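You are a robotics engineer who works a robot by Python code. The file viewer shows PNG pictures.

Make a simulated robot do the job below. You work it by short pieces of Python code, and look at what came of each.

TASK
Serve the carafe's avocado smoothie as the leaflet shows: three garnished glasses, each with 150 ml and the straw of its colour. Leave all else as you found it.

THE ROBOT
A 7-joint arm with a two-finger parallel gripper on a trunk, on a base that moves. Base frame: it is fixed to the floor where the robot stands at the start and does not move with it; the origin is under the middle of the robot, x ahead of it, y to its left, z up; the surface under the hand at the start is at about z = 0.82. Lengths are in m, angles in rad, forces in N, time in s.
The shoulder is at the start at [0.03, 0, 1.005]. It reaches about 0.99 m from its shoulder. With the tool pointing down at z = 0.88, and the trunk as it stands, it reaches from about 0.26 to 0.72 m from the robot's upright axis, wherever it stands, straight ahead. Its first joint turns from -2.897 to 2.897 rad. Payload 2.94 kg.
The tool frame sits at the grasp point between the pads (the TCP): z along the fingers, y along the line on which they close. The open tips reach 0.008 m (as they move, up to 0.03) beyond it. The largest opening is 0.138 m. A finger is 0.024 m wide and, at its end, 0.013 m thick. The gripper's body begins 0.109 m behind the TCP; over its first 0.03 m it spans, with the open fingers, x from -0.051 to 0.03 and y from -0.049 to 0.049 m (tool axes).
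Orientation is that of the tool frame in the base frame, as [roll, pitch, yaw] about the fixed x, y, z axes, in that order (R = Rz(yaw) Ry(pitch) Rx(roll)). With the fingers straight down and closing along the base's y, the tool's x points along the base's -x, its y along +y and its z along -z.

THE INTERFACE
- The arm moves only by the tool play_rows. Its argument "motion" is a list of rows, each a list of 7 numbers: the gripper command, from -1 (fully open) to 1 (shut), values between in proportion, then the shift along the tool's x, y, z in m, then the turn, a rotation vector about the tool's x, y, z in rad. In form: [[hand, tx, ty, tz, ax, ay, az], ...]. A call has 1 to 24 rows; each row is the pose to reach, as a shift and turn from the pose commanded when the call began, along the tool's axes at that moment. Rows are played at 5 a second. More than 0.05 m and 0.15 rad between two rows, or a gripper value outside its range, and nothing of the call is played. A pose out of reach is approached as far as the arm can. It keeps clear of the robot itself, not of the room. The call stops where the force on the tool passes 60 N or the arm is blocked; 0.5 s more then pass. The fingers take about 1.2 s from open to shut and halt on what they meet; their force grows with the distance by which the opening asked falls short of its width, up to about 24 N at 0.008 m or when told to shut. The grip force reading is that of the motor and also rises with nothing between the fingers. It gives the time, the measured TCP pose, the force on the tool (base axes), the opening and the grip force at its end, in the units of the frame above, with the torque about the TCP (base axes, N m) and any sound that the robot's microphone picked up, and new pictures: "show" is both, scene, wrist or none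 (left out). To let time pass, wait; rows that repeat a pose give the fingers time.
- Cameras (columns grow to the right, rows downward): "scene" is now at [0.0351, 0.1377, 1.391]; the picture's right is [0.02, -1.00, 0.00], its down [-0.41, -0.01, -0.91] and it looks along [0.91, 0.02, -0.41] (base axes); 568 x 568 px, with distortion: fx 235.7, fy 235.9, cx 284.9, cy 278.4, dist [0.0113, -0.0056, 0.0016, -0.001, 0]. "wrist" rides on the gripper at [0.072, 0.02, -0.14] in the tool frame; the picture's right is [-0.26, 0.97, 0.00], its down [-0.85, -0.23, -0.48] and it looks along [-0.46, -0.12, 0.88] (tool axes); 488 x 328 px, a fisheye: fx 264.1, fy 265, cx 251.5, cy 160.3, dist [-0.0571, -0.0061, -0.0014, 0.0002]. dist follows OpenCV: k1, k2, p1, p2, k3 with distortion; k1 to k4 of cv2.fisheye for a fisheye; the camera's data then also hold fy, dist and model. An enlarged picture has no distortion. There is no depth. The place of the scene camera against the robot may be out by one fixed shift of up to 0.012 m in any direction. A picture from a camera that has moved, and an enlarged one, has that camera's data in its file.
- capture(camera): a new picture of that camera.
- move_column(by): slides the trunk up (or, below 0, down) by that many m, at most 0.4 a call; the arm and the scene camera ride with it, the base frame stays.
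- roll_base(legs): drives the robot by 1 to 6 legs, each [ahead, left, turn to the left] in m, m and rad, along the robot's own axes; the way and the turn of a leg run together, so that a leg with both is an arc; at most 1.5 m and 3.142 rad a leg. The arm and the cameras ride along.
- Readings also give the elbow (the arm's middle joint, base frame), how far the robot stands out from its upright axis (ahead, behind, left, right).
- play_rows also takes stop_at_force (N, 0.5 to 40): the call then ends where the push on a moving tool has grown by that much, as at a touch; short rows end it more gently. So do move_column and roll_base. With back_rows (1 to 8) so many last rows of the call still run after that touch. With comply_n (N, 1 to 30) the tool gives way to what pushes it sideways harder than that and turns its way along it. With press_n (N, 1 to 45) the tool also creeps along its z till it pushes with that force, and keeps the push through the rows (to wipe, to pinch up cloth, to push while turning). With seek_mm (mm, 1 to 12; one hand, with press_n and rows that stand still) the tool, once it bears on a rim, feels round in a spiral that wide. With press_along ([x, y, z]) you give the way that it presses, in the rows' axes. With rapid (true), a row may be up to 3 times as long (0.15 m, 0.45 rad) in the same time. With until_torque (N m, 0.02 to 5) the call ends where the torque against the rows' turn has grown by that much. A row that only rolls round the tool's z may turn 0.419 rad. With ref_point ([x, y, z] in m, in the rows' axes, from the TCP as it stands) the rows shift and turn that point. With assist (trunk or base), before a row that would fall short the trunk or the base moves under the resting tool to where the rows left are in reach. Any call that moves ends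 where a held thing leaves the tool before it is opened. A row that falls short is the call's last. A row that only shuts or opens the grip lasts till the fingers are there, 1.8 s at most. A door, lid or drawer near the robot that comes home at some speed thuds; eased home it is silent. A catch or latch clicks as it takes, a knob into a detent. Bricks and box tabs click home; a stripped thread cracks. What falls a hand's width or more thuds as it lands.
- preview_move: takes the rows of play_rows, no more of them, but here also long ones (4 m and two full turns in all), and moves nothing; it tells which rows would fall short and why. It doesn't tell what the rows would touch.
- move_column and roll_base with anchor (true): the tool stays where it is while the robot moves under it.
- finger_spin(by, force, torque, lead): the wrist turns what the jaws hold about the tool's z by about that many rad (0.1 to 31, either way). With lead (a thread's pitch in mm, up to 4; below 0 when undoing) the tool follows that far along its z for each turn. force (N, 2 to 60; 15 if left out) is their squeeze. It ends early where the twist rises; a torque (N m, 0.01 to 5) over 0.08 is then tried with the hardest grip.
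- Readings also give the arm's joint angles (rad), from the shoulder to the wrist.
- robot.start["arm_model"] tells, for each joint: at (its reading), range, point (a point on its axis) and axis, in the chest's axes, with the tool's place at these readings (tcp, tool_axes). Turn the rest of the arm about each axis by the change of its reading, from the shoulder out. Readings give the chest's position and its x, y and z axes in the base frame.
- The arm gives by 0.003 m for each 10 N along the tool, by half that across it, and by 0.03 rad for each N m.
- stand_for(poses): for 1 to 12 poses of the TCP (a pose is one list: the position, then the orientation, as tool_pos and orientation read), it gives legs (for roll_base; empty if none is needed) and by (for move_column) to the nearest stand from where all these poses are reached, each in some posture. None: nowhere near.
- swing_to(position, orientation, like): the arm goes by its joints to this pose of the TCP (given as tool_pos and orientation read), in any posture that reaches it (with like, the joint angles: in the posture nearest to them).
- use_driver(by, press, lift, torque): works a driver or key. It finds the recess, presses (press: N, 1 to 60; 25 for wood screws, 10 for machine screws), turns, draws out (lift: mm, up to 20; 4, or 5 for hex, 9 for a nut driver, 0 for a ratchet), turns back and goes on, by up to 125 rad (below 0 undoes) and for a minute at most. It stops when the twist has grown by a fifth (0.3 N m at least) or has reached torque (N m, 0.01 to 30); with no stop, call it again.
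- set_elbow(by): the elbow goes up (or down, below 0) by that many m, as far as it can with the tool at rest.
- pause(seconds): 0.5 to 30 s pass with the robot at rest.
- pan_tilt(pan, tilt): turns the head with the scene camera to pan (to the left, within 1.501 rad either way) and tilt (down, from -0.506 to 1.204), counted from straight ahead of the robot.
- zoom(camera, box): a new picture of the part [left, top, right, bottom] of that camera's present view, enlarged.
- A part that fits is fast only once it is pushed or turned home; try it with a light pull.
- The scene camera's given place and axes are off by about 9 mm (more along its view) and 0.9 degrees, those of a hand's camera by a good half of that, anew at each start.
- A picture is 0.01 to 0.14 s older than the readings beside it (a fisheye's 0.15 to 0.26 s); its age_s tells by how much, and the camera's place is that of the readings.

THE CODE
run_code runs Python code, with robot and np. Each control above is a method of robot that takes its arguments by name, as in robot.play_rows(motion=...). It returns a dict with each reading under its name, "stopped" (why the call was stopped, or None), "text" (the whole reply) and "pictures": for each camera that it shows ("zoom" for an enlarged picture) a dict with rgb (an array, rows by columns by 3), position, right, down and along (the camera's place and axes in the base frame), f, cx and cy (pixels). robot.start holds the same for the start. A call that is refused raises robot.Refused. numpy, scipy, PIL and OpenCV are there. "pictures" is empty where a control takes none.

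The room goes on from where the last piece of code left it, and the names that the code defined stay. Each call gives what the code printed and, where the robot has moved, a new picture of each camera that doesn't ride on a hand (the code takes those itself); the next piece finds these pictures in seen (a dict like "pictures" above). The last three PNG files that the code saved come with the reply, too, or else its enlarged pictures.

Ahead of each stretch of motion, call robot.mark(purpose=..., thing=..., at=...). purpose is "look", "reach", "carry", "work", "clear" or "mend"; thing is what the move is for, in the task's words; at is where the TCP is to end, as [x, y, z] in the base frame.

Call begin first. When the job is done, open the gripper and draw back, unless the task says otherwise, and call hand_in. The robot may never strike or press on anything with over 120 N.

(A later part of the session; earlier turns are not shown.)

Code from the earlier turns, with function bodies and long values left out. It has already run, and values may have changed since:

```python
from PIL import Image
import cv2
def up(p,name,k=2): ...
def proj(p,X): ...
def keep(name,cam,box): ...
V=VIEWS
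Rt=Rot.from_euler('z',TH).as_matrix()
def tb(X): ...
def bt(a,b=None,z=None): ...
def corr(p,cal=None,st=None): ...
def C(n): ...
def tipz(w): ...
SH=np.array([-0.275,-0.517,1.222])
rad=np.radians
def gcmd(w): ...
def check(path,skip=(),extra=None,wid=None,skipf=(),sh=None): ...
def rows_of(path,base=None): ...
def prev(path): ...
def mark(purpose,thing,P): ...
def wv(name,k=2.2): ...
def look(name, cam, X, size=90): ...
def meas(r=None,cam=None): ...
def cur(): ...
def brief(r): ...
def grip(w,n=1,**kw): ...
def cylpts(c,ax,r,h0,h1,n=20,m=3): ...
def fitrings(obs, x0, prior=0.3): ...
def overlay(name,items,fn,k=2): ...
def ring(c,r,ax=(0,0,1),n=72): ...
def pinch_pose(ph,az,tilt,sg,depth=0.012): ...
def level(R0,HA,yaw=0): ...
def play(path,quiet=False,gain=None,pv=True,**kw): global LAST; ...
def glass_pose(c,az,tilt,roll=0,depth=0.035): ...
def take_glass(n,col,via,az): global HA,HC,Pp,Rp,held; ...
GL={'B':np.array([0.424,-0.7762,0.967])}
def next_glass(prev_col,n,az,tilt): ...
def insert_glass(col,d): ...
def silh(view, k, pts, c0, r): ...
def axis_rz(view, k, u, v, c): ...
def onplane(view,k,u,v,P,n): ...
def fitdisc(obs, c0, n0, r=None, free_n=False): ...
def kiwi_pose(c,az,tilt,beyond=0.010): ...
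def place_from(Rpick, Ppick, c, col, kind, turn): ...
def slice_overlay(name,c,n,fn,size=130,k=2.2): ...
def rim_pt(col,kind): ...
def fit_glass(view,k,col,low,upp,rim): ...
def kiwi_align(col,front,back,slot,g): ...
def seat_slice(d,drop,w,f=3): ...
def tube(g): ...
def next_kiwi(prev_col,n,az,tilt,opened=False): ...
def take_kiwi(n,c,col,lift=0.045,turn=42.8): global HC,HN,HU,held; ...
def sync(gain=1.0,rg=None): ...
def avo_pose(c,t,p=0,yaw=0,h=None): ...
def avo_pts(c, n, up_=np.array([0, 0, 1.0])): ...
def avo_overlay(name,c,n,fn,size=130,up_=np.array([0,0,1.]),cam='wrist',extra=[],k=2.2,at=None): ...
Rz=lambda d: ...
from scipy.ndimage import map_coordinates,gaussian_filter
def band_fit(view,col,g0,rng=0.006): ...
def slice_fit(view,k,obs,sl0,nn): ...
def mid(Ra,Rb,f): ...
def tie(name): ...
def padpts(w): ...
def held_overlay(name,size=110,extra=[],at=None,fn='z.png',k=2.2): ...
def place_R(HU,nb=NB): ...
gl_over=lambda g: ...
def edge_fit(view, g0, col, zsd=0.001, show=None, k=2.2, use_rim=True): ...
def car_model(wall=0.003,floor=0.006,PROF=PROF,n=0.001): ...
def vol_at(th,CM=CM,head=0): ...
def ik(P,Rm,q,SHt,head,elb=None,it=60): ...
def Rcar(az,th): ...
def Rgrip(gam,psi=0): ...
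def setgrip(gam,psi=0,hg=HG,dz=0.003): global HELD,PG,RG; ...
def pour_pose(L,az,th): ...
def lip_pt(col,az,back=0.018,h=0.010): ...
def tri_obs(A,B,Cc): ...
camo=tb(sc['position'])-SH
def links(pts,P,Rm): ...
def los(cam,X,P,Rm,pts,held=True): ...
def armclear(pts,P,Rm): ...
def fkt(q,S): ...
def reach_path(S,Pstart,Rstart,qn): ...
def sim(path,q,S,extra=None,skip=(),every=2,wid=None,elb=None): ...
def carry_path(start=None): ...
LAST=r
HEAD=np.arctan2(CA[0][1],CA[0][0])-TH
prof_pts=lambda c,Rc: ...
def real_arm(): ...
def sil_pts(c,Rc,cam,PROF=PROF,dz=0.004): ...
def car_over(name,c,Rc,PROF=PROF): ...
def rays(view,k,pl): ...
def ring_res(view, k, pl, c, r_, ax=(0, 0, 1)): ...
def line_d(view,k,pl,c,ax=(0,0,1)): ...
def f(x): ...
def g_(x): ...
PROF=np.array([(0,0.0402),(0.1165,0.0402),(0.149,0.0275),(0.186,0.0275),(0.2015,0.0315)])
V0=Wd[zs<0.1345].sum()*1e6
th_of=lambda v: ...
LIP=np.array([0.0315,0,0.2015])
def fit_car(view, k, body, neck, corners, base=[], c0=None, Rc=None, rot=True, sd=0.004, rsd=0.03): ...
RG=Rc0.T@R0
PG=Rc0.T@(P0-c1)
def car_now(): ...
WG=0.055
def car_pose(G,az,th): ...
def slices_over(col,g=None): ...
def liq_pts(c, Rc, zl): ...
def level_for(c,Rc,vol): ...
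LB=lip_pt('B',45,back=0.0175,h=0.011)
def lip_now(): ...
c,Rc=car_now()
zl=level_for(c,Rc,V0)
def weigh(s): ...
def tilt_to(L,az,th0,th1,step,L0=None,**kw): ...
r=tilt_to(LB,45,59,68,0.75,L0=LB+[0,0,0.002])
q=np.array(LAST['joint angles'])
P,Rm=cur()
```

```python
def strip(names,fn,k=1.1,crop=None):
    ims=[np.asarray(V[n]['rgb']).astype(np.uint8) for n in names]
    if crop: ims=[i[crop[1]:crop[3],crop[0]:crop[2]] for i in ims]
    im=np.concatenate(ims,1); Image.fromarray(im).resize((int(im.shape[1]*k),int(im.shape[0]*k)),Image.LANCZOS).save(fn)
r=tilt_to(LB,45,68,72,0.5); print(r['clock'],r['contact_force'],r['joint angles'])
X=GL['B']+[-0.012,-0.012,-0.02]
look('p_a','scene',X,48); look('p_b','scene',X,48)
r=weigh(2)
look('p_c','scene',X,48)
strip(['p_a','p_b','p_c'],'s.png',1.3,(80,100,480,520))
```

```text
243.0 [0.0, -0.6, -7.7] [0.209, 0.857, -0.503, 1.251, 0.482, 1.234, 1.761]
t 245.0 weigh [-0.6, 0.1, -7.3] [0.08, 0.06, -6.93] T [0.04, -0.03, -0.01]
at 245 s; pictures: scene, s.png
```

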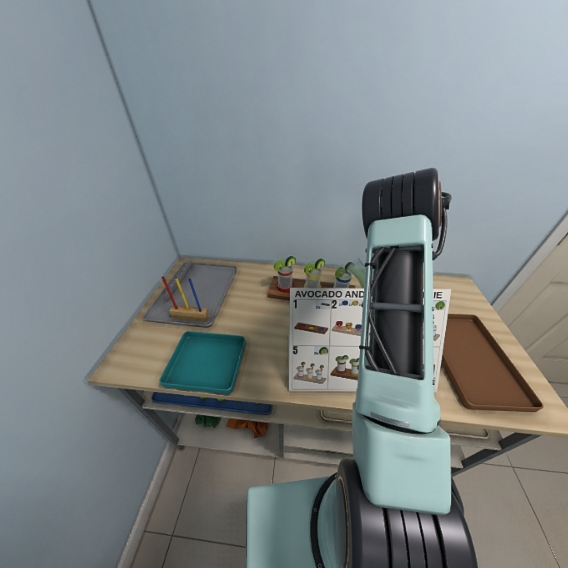

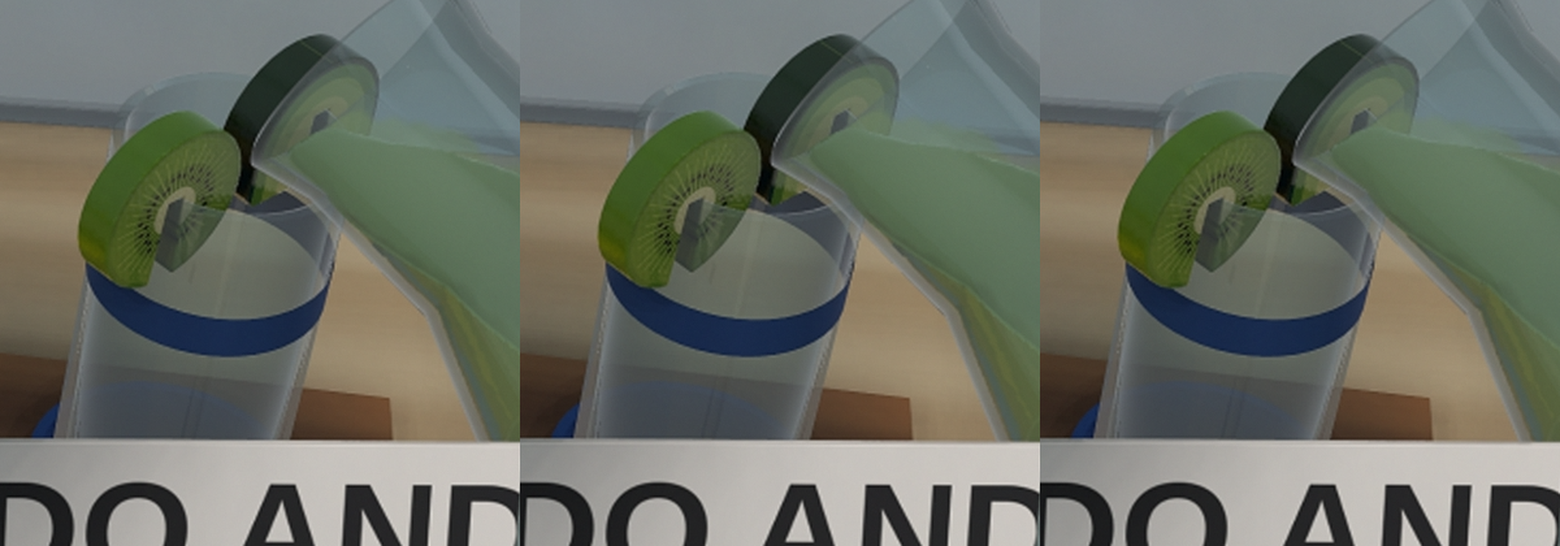

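```python
keep('w_c10','wrist',[110,0,390,280]); tie('w_c10'); c,Rc=car_now(); zl=level_for(c,Rc,V0); print(zl,(c+Rc@LIP),lip_now())
overlay('w_c10',[(liq_pts(c,Rc,zl),(255,255,255)),(liq_pts(c,Rc,zl-0.004),(255,0,0)),(liq_pts(c,Rc,zl-0.008),(0,0,255))]+car_over('w_c10',c,Rc,PROF),'w.png',2.6)
look('s_p5','scene',GL['B']+[-0.03,-0.03,0.005],48); overlay('s_p5',[(liq_pts(c,Rc,zl),(255,255,255)),(liq_pts(c,Rc,zl-0.004),(255,0,0)),(liq_pts(c,Rc,zl-0.008),(0,0,255))]+car_over('s_p5',c,Rc,PROF),'s.png',2.4)
```

```text
tie [ 0.0016 -0.0004  0.0008] [-0.0059 -0.0022 -0.0031]
0.9940789194466688 [ 0.411  -0.7866  0.978 ] (array([ 0.4108, -0.7869,  0.9776]), 71.73)
at 245 s; pictures: w.png, s.png
```

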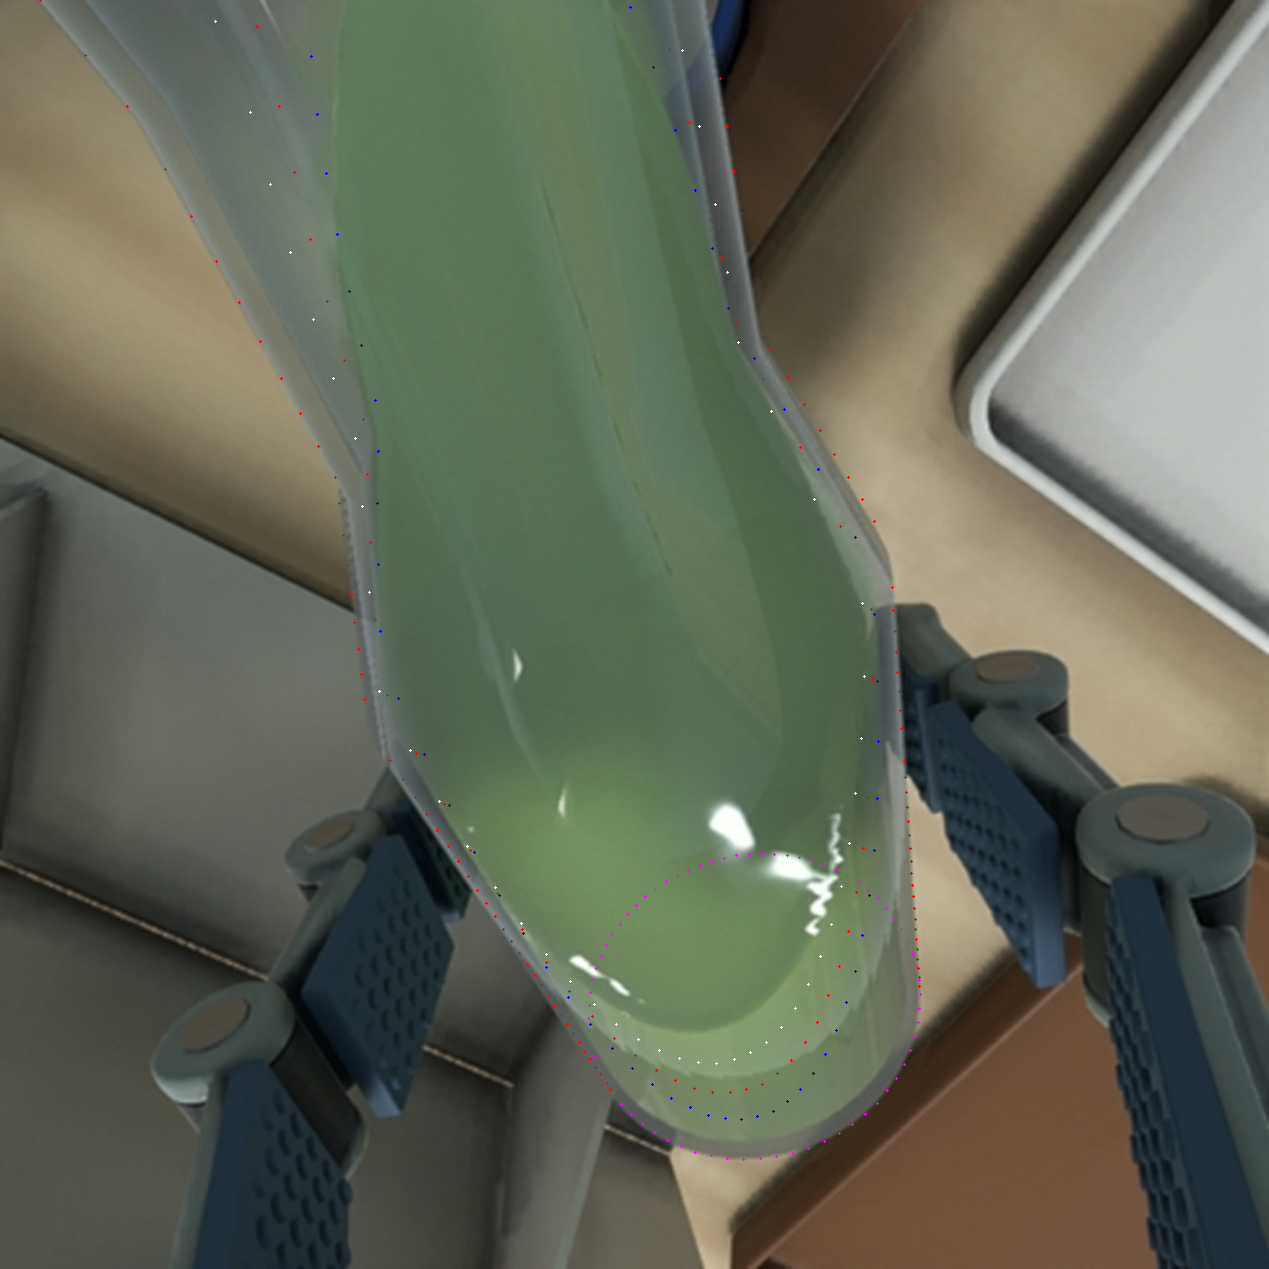

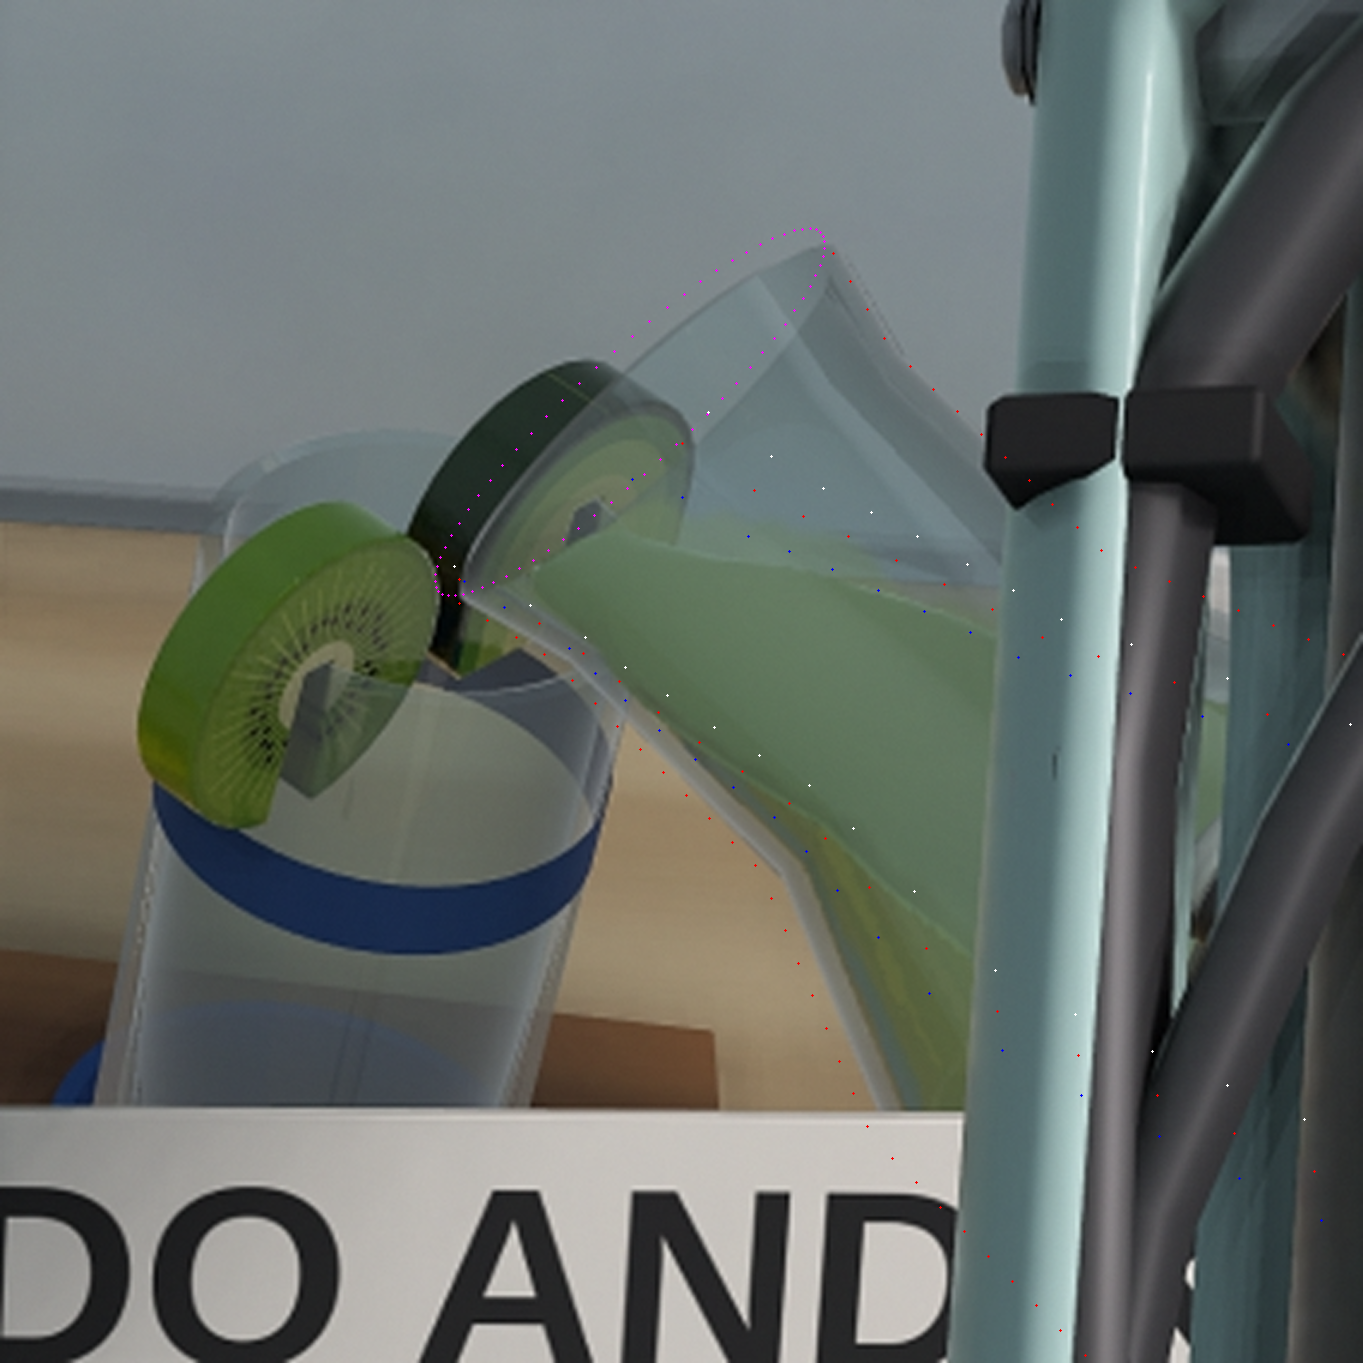

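```python
def surf_pts(view,k,pl,th,az=45,L=None):
    # where rays meet the carafe's inner wall (both crossings), as (along axis, toward lip side, height over lip)
    p=C(view); P,Rm=cur(); Rc=Rm@RG.T; c=P-Rc@PG
    o,d=rays(view,k,pl); out=[]
    for oo,dd in zip(o,d):
        t=np.linspace(0.05,0.3,2500); Q=(oo+dd*t[:,None]-c)@Rc; f=np.hypot(Q[:,0],Q[:,1])-(np.interp(Q[:,2],PROF[:,0],PROF[:,1])-0.0025)
        ix=np.where(np.diff(np.sign(f))!=0)[0]
        out.append([(round(Q[i,2],3),round(Q[i,0],3),round(((Q[i]-LIP+[0.0025,0,0])@[-np.sin(rad(th)),0,np.cos(rad(th))])*1000,1)) for i in ix])
    return out
for n in('w_c8','w_c9'): tie(n)
print('59'); [print(x) for x in surf_pts('w_c8',2.6,[(655,958),(520,105),(395,240),(665,190),(820,820)],59)]
print('68'); [print(x) for x in surf_pts('w_c9',2.2,[(590,870),(290,10),(281,130),(530,20),(575,130),(680,790)],67.8)]
print('72'); [print(x) for x in surf_pts('w_c10',2.6,[(690,1030),(343,10),(332,150),(626,24),(680,150),(800,935)],71.8)]
a=cv2.resize(np.asarray(V['w_c9']['rgb']).astype(np.uint8),None,fx=1.4,fy=1.4); b=cv2.resize(np.asarray(V['w_c10']['rgb']).astype(np.uint8),None,fx=1.4,fy=1.4)
Image.fromarray(np.concatenate([a,b],1)).save('w.png')
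```

```text
tie [0.0248 0.0167 0.0144] [-0.2194  0.0325  0.0478]
tie [0.0105 0.0054 0.0044] [-0.073   0.015   0.0124]
59
[(np.float64(0.077), np.float64(-0.038), np.float64(-6.9)), (np.float64(-0.021), np.float64(0.024), np.float64(-110.4))]
[(np.float64(0.179), np.float64(-0.022), np.float64(32.3)), (np.float64(0.174), np.float64(0.025), np.float64(-10.4))]
[(np.float64(0.173), np.float64(-0.025), np.float64(31.8)), (np.float64(0.166), np.float64(0.018), np.float64(-9.4))]
[(np.float64(0.169), np.float64(-0.014), np.float64(19.7)), (np.float64(0.163), np.float64(0.016), np.float64(-9.1))]
[(np.float64(0.093), np.float64(-0.028), np.float64(-7.3)), (np.float64(0.023), np.float64(0.03), np.float64(-92.3))]
68
[(np.float64(0.054), np.float64(-0.038), np.float64(6.0)), (np.float64(-0.07), np.float64(0.026), np.float64(-99.8))]
[(np.float64(0.188), np.float64(-0.025), np.float64(45.3)), (np.float64(0.188), np.float64(0.022), np.float64(1.7))]
[(np.float64(0.18), np.float64(-0.025), np.float64(41.8)), (np.float64(0.176), np.float64(0.016), np.float64(2.7))]
[(np.float64(0.181), np.float64(-0.014), np.float64(32.1)), (np.float64(0.179), np.float64(0.017), np.float64(2.7))]
[(np.float64(0.171), np.float64(-0.01), np.float64(24.7)), (np.float64(0.167), np.float64(0.013), np.float64(2.1))]
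[(np.float64(0.071), np.float64(-0.032), np.float64(7.1)), (np.float64(-0.035), np.float64(0.036), np.float64(-95.5))]
72
[(np.float64(0.053), np.float64(-0.038), np.float64(17.1)), (np.float64(-0.067), np.float64(0.024), np.float64(-79.1))]
[(np.float64(0.188), np.float64(-0.026), np.float64(47.6)), (np.float64(0.188), np.float64(0.022), np.float64(2.7))]
[(np.float64(0.181), np.float64(-0.025), np.float64(44.6)), (np.float64(0.177), np.float64(0.016), np.float64(4.7))]
[(np.float64(0.181), np.float64(-0.014), np.float64(34.5)), (np.float64(0.179), np.float64(0.017), np.float64(4.4))]
[(np.float64(0.171), np.float64(-0.01), np.float64(27.5)), (np.float64(0.167), np.float64(0.012), np.float64(5.1))]
[(np.float64(0.071), np.float64(-0.032), np.float64(17.5)), (np.float64(-0.036), np.float64(0.036), np.float64(-80.8))]
at 245 s; pictures: w.png
```

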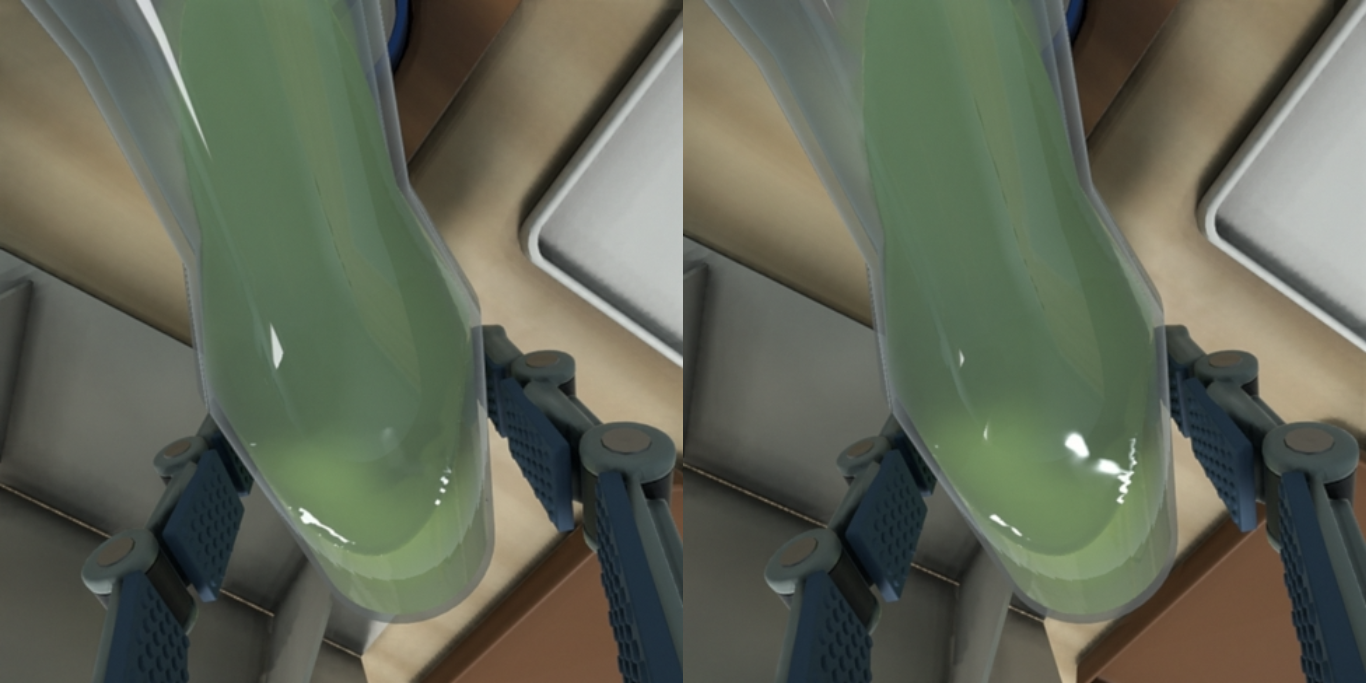

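```python
r=tilt_to(LB,45,72,73.5,1.5); print(r['clock'],r['contact_force'],r['joint angles'])
X=GL['B']+[-0.012,-0.012,-0.02]
import time
def snap(name,X,size=48):
    p0=V['p_a']; 
    if ('box',tuple(np.round(X,4)),size) not in globals().setdefault('_bx',{}):
        base=dict(robot.capture(camera='scene')['pictures']['scene']); base['cam']='scene'; u,v=proj(corr(base),bt(X))[0]
        _bx[('box',tuple(np.round(X,4)),size)]=[int(round(b)) for b in(u-size/2,v-size/2,u+size/2,v+size/2)]
    z=robot.zoom(camera='scene',box=_bx[('box',tuple(np.round(X,4)),size)]); p=dict(z['pictures']['zoom']); p['cam']='scene'; V[name]=p; return z
z=snap('p_a',X); print(z.keys(),z['text'][:200])
z=snap('p_b',X)
r=weigh(1); z=snap('p_c',X)
strip(['p_a','p_b','p_c'],'s.png',1.3,(80,100,480,520))
```

```text
245.7 [-0.6, -0.7, -5.6] [0.197, 0.871, -0.513, 1.22, 0.463, 1.267, 1.787]
dict_keys(['stopped', 'text', '11.82 times; it has an f, cx and cy of its own', 'pictures']) 11.82 times; it has an f, cx and cy of its own
t 247.6 weigh [0.5, 0.9, -6.7] [0.11, -0.05, -6.36] T [-0.01, -0.05, 0.03]
at 248 s; pictures: scene, s.png
```

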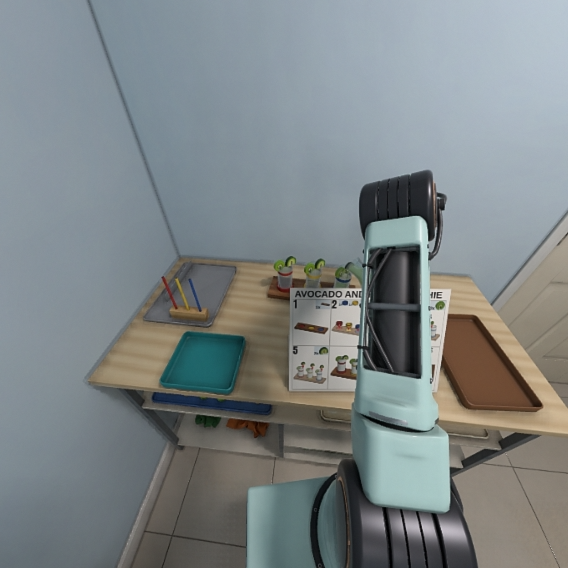

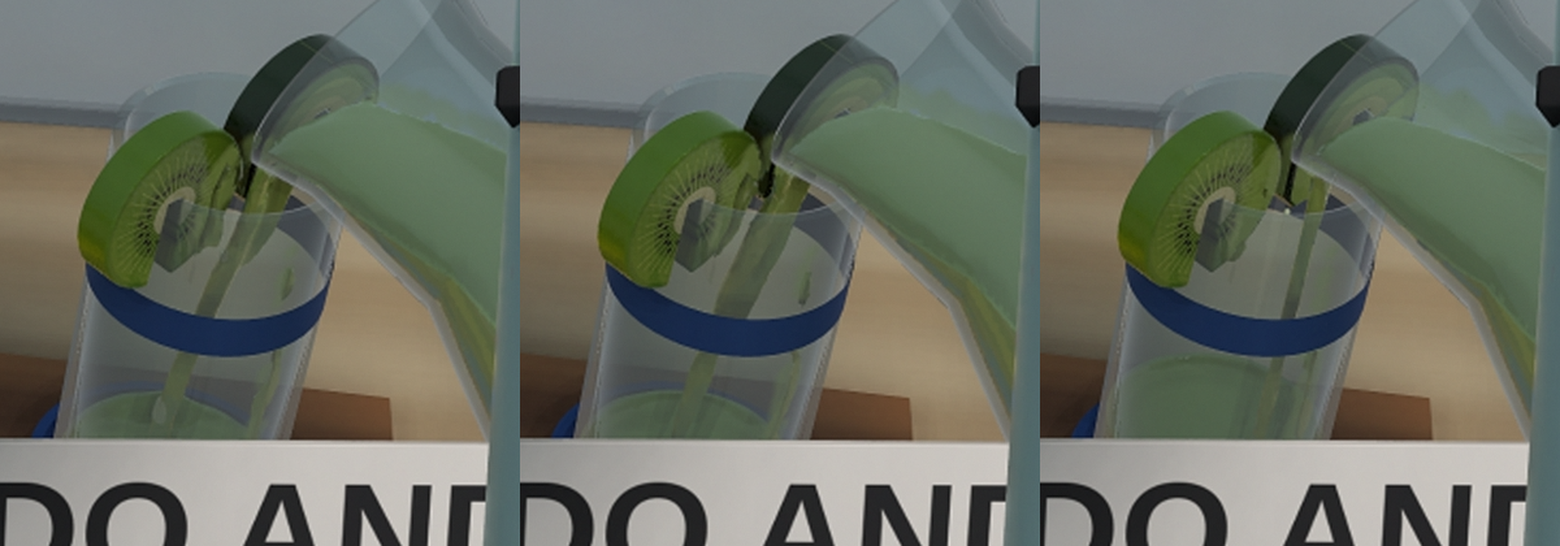

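```python
snap('p_a',X)
r=weigh(4); snap('p_b',X)
def level_over(name,col,g,fn='s.png',k=2.3):
    floor=g[2]-0.1235; it=[]
    for v,cl in ((50,(255,255,255)),(100,(0,255,255)),(150,(255,0,0))):
        it.append((ring(np.r_[g[:2],floor+v*1e-6/(np.pi*0.026**2)],0.026),cl))
    overlay(name,it+[(ring(g+[0,0,-0.0291],0.0291),(255,0,255)),(ring(g+[0,0,-0.0402],0.0291),(255,0,255))],fn,k)
def glass_in(view,col):
    # the glass's place in this picture, at the known height
    p=C(view); im=np.asarray(p['rgb']).astype(float); Rr,Gg,Bb=im[...,0],im[...,1],im[...,2]; S_=im.sum(2)+30
    f={'B':(Bb-(Rr+Gg)/2)/S_,'R':(Rr-(Gg+Bb)/2)/S_,'Y':(Rr-Bb)/S_-3*np.maximum(Gg-Rr,0)/S_}[col]; f=gaussian_filter(f,0.8)
    cam=tb(p['position']); a0=np.arctan2(cam[1]-GL[col][1],cam[0]-GL[col][0])
    t=a0+np.linspace(-1.45,1.45,80); u=np.c_[np.cos(t),np.sin(t),0*t]*0.0291
    def val(c,dz):
        uv=proj(p,(Rt@(c+u+[0,0,dz]).T).T+bt(np.zeros(3))); return map_coordinates(f,[uv[:,1],uv[:,0]],order=1,mode='nearest')
    def sc(x):
        c=GL[col]+np.r_[x,0]/1000; d=0.0007
        return np.mean(np.clip(val(c,-0.0291-d)-val(c,-0.0291+d),-0.05,0.2)+np.clip(val(c,-0.0402+d)-val(c,-0.0402-d),-0.05,0.2))
    b=max((sc(np.array([x,y])),x,y) for x in np.arange(-8,8,0.5) for y in np.arange(-6,6,0.5))
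    from scipy.optimize import minimize
    s=minimize(lambda x:-sc(x),b[1:],method='Nelder-Mead'); return GL[col]+np.r_[s.x,0]/1000
g=glass_in('p_b','B'); print(g-GL['B']); level_over('p_b','B',g); up(V['p_a'],'s0.png',1.2)
```

```text
t 255.3 weigh [0.2, -1.0, -6.0] [-0.08, 0.04, -5.91] T [-0.01, -0.03, -0.01]
[-0.0021 -0.0017  0.    ]
at 255 s; pictures: scene, s.png, s0.png
```

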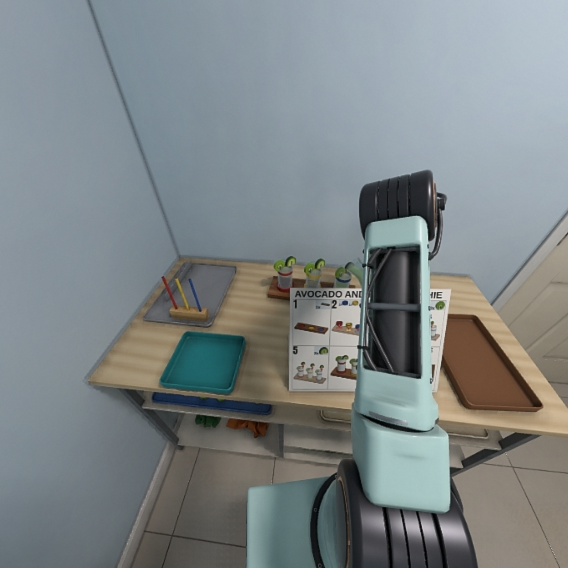

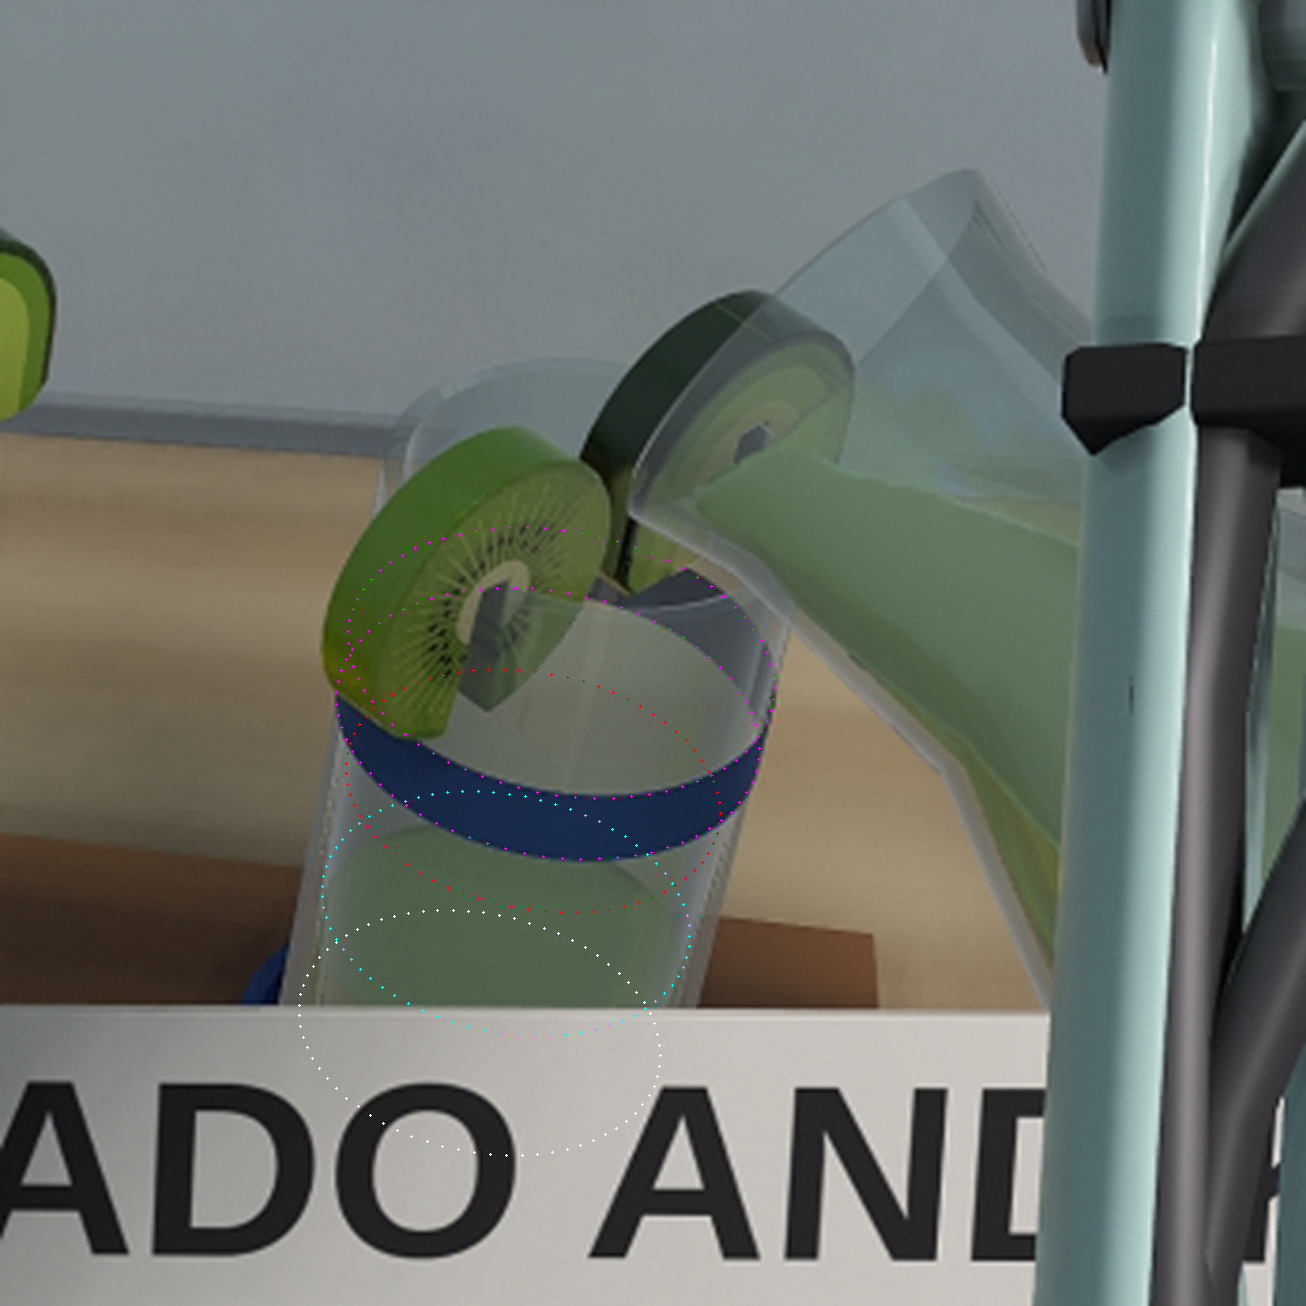

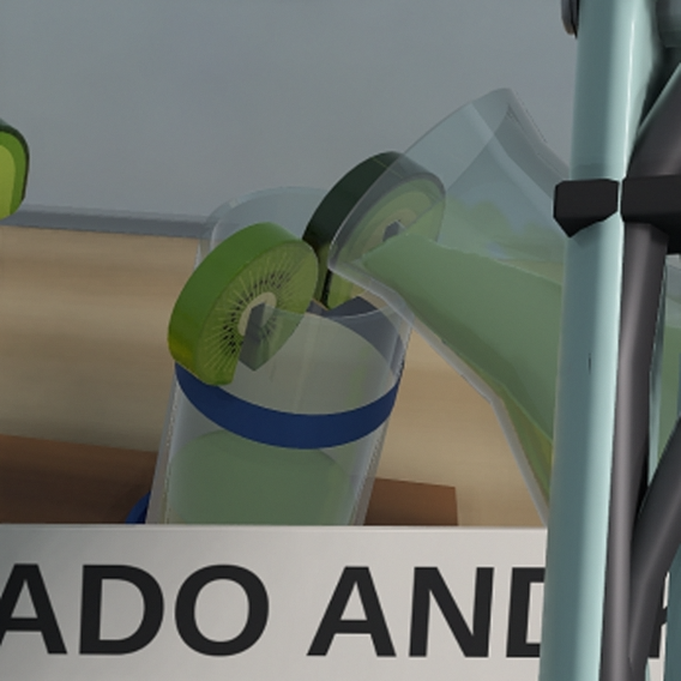

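```python
r=tilt_to(LB,45,73.5,76,1.25); print(r['clock'],r['contact_force'],r['joint angles'])
snap('p_a',X); snap('p_b',X)
r=weigh(1.5); snap('p_c',X)
strip(['p_a','p_b','p_c'],'s.png',1.3,(80,100,480,520))
g=glass_in('p_c','B'); level_over('p_c','B',g,'s2.png')
```

```text
256.7 [-0.7, 0.6, -6.5] [0.176, 0.881, -0.531, 1.187, 0.433, 1.3, 1.822]
t 259.0 weigh [-0.9, -0.3, -4.9] [-0.06, 0.15, -5.48] T [0.02, -0.03, 0.01]
at 259 s; pictures: scene, s.png, s2.png
```

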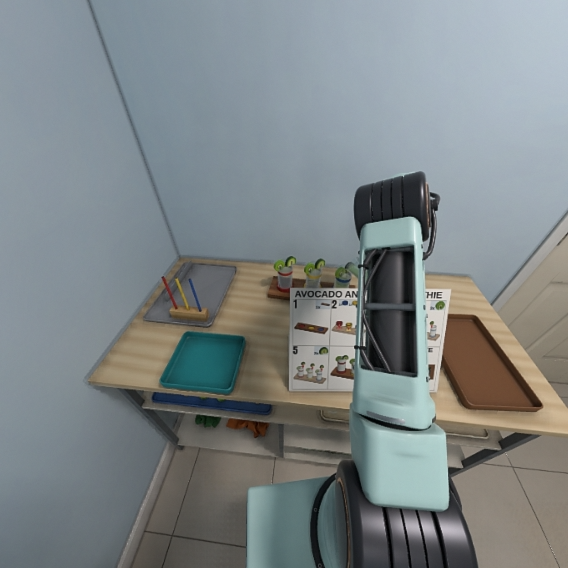

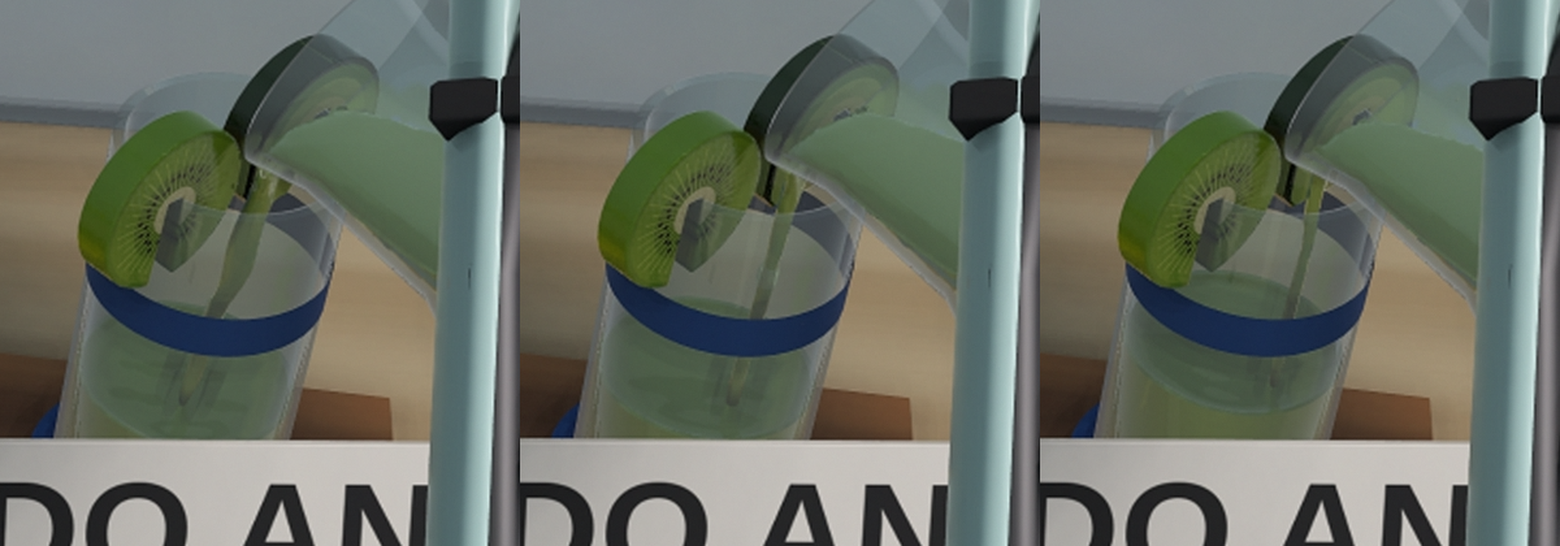

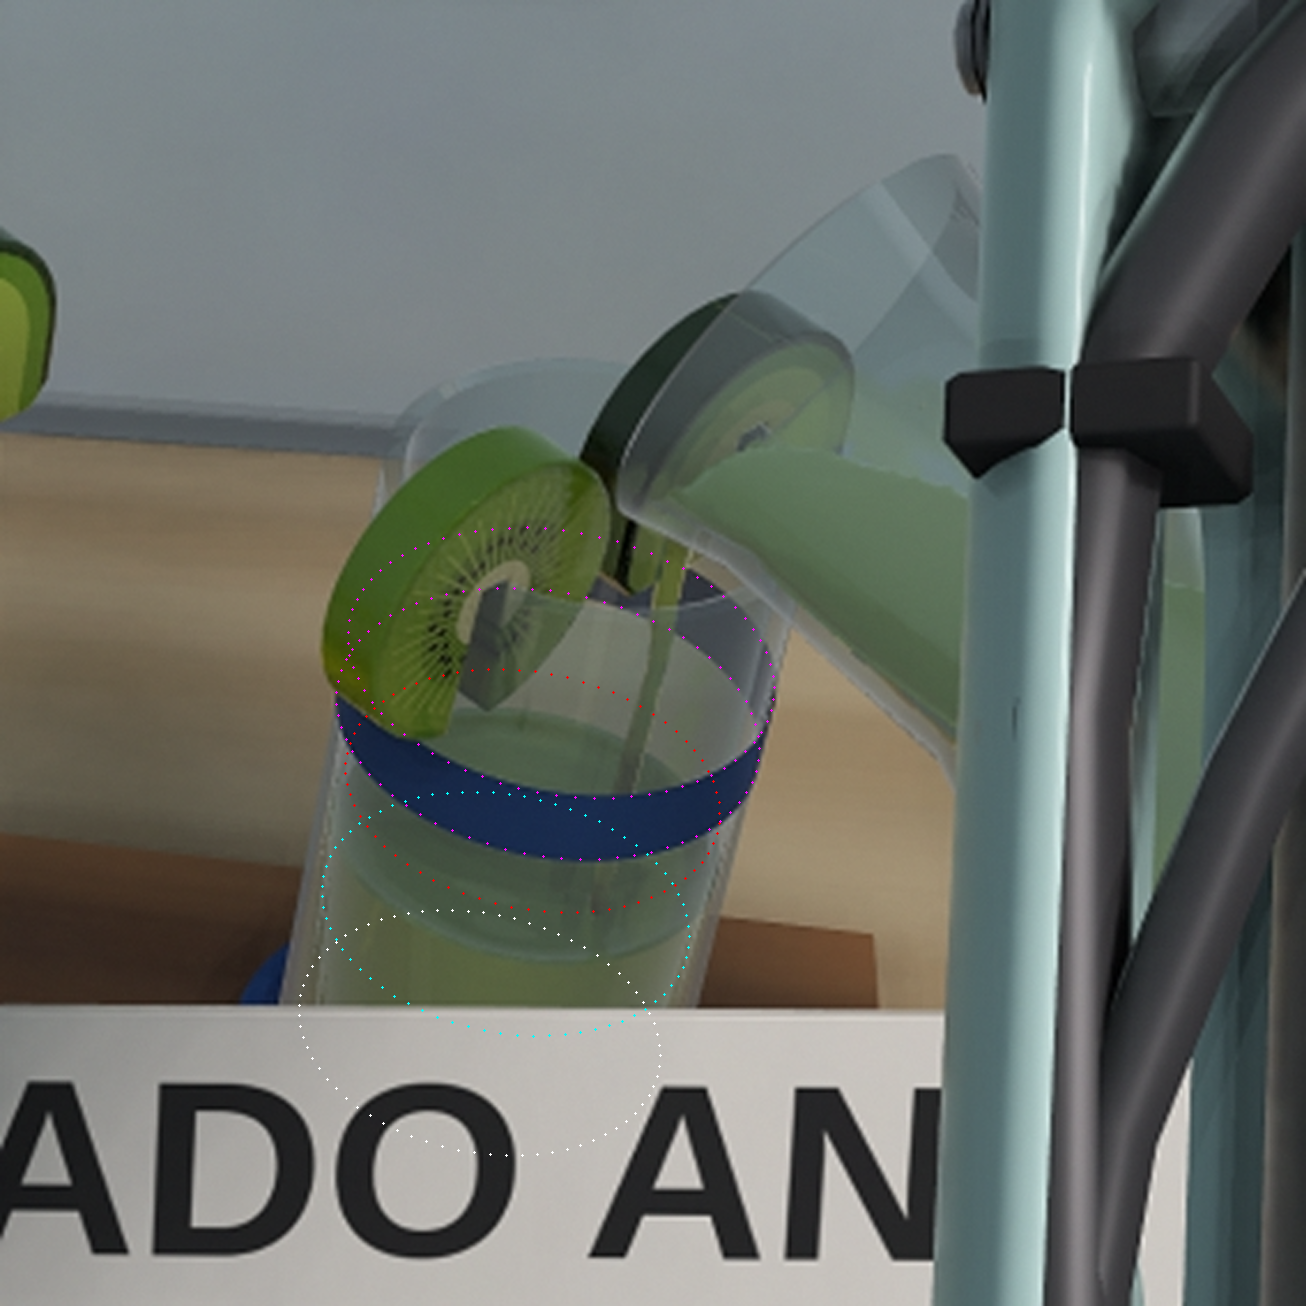

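```python
snap('p_a',X)
r=weigh(5); snap('p_b',X)
g=glass_in('p_b','B'); level_over('p_b','B',g,'s2.png')
def level_of(view,g,pl,k=2.3,r_=0.026):
    # heights at which the rays meet the inner wall; near crossing first
    o,d=rays(view,k,pl); out=[]
    for oo,dd in zip(o,d):
        A=dd[:2]@dd[:2]; B=2*(oo-g)[:2]@dd[:2]; Cc=(oo-g)[:2]@(oo-g)[:2]-r_**2; s=np.sqrt(max(B*B-4*A*Cc,0))
        out.append([round(float((oo[2]+dd[2]*t-g[2]+0.1235)*np.pi*0.026**2*1e6),1) for t in((-B-s)/(2*A),(-B+s)/(2*A))])
    return out
```

```text
t 266.9 weigh [0.9, 0.5, -5.4] [0.12, 0.02, -5.44] T [0.02, -0.01, 0.02]
at 267 s; pictures: scene, s2.png
```

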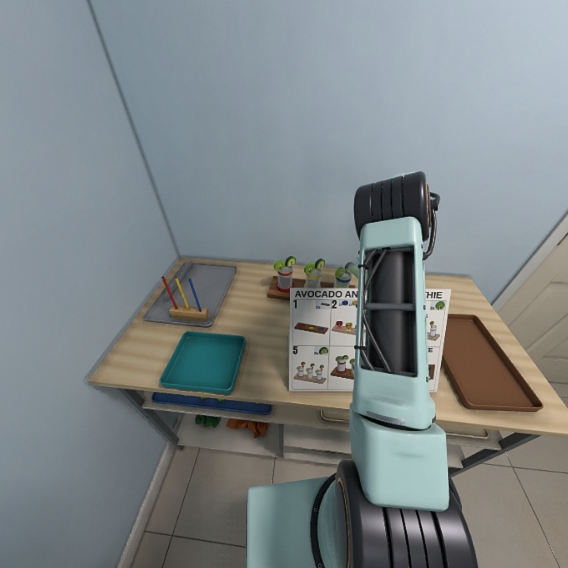

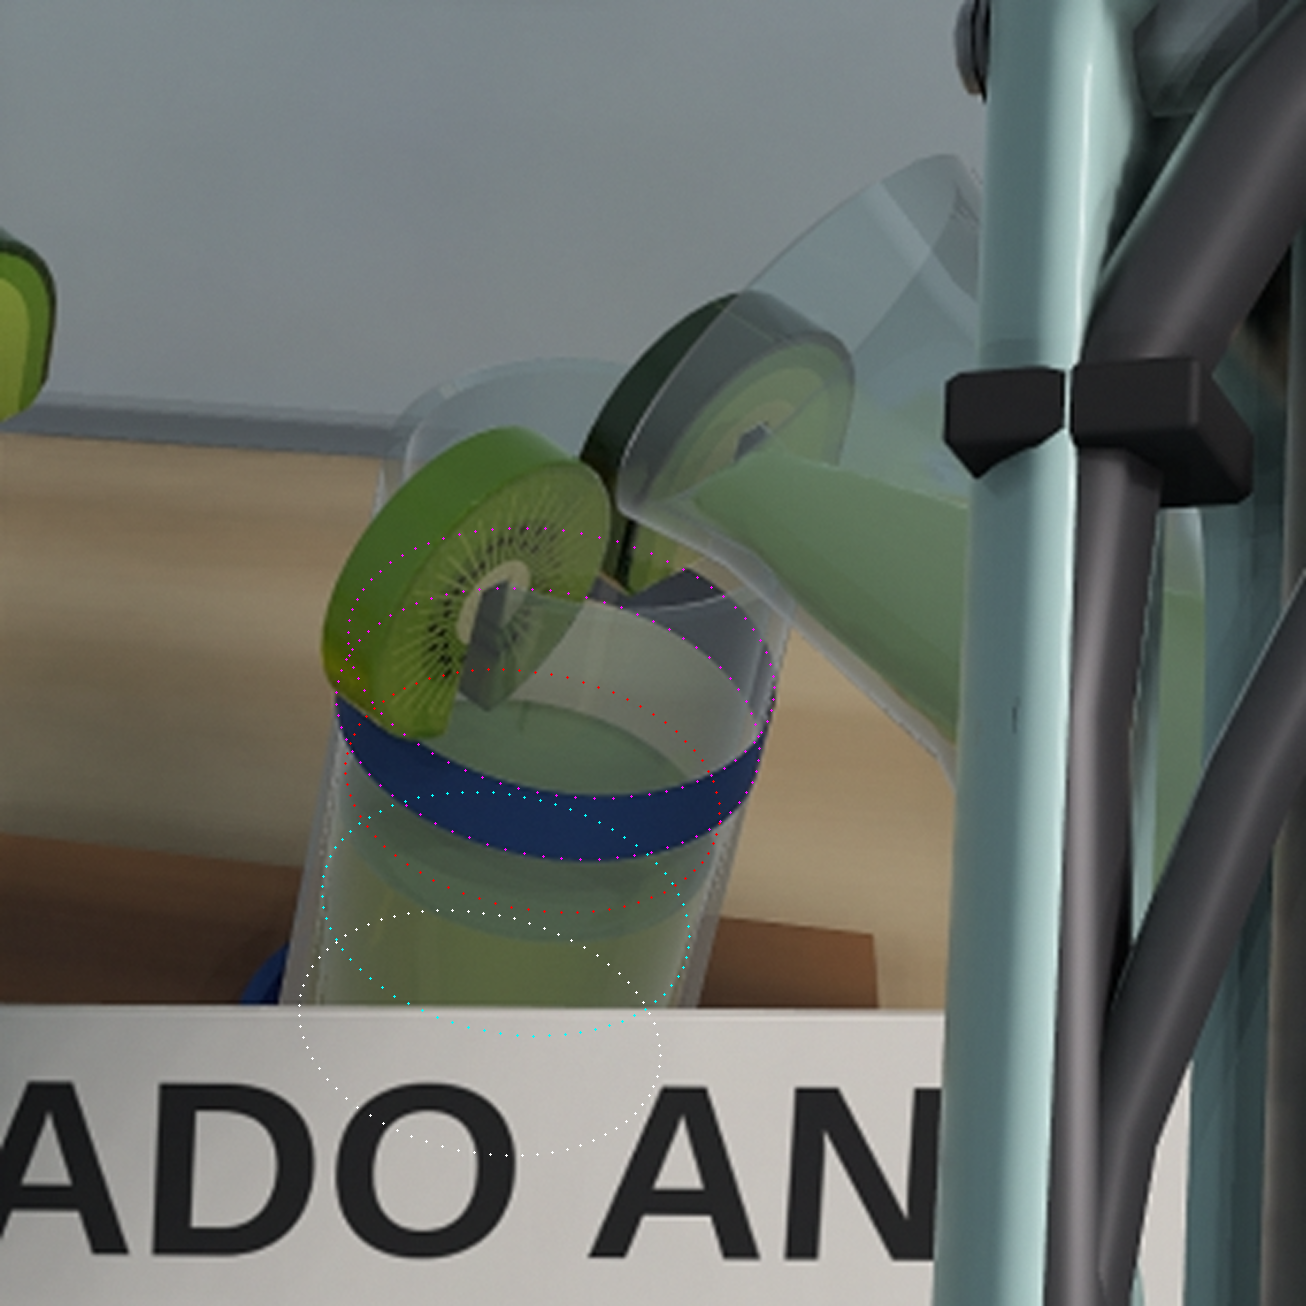

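```python
print(level_of('p_b',g,[(560,941),(450,917),(650,925),(560,701),(640,733)]))
LB2=LB+[0,0,0.003]
r=tilt_to(LB2,45,76,76.55,0.6,L0=LB); print(r['clock'],r['contact_force'],r['joint angles'])
snap('p_a',X); snap('p_b',X)
r=weigh(2); snap('p_c',X)
strip(['p_a','p_b','p_c'],'s.png',1.3,(80,100,480,520))
g=glass_in('p_c','B'); level_over('p_c','B',g,'s2.png')
```

```text
[[138.4, 47.5], [139.3, 47.0], [137.8, 77.5], [229.7, 140.4], [218.7, 140.5]]
267.6 [0.1, 0.3, -6.5] [0.178, 0.881, -0.532, 1.176, 0.429, 1.316, 1.827]
t 269.6 weigh [-0.4, 1.0, -5.1] [0.05, -0.13, -5.43] T [0.05, -0.07, 0.01]
at 270 s; pictures: scene, s.png, s2.png
```

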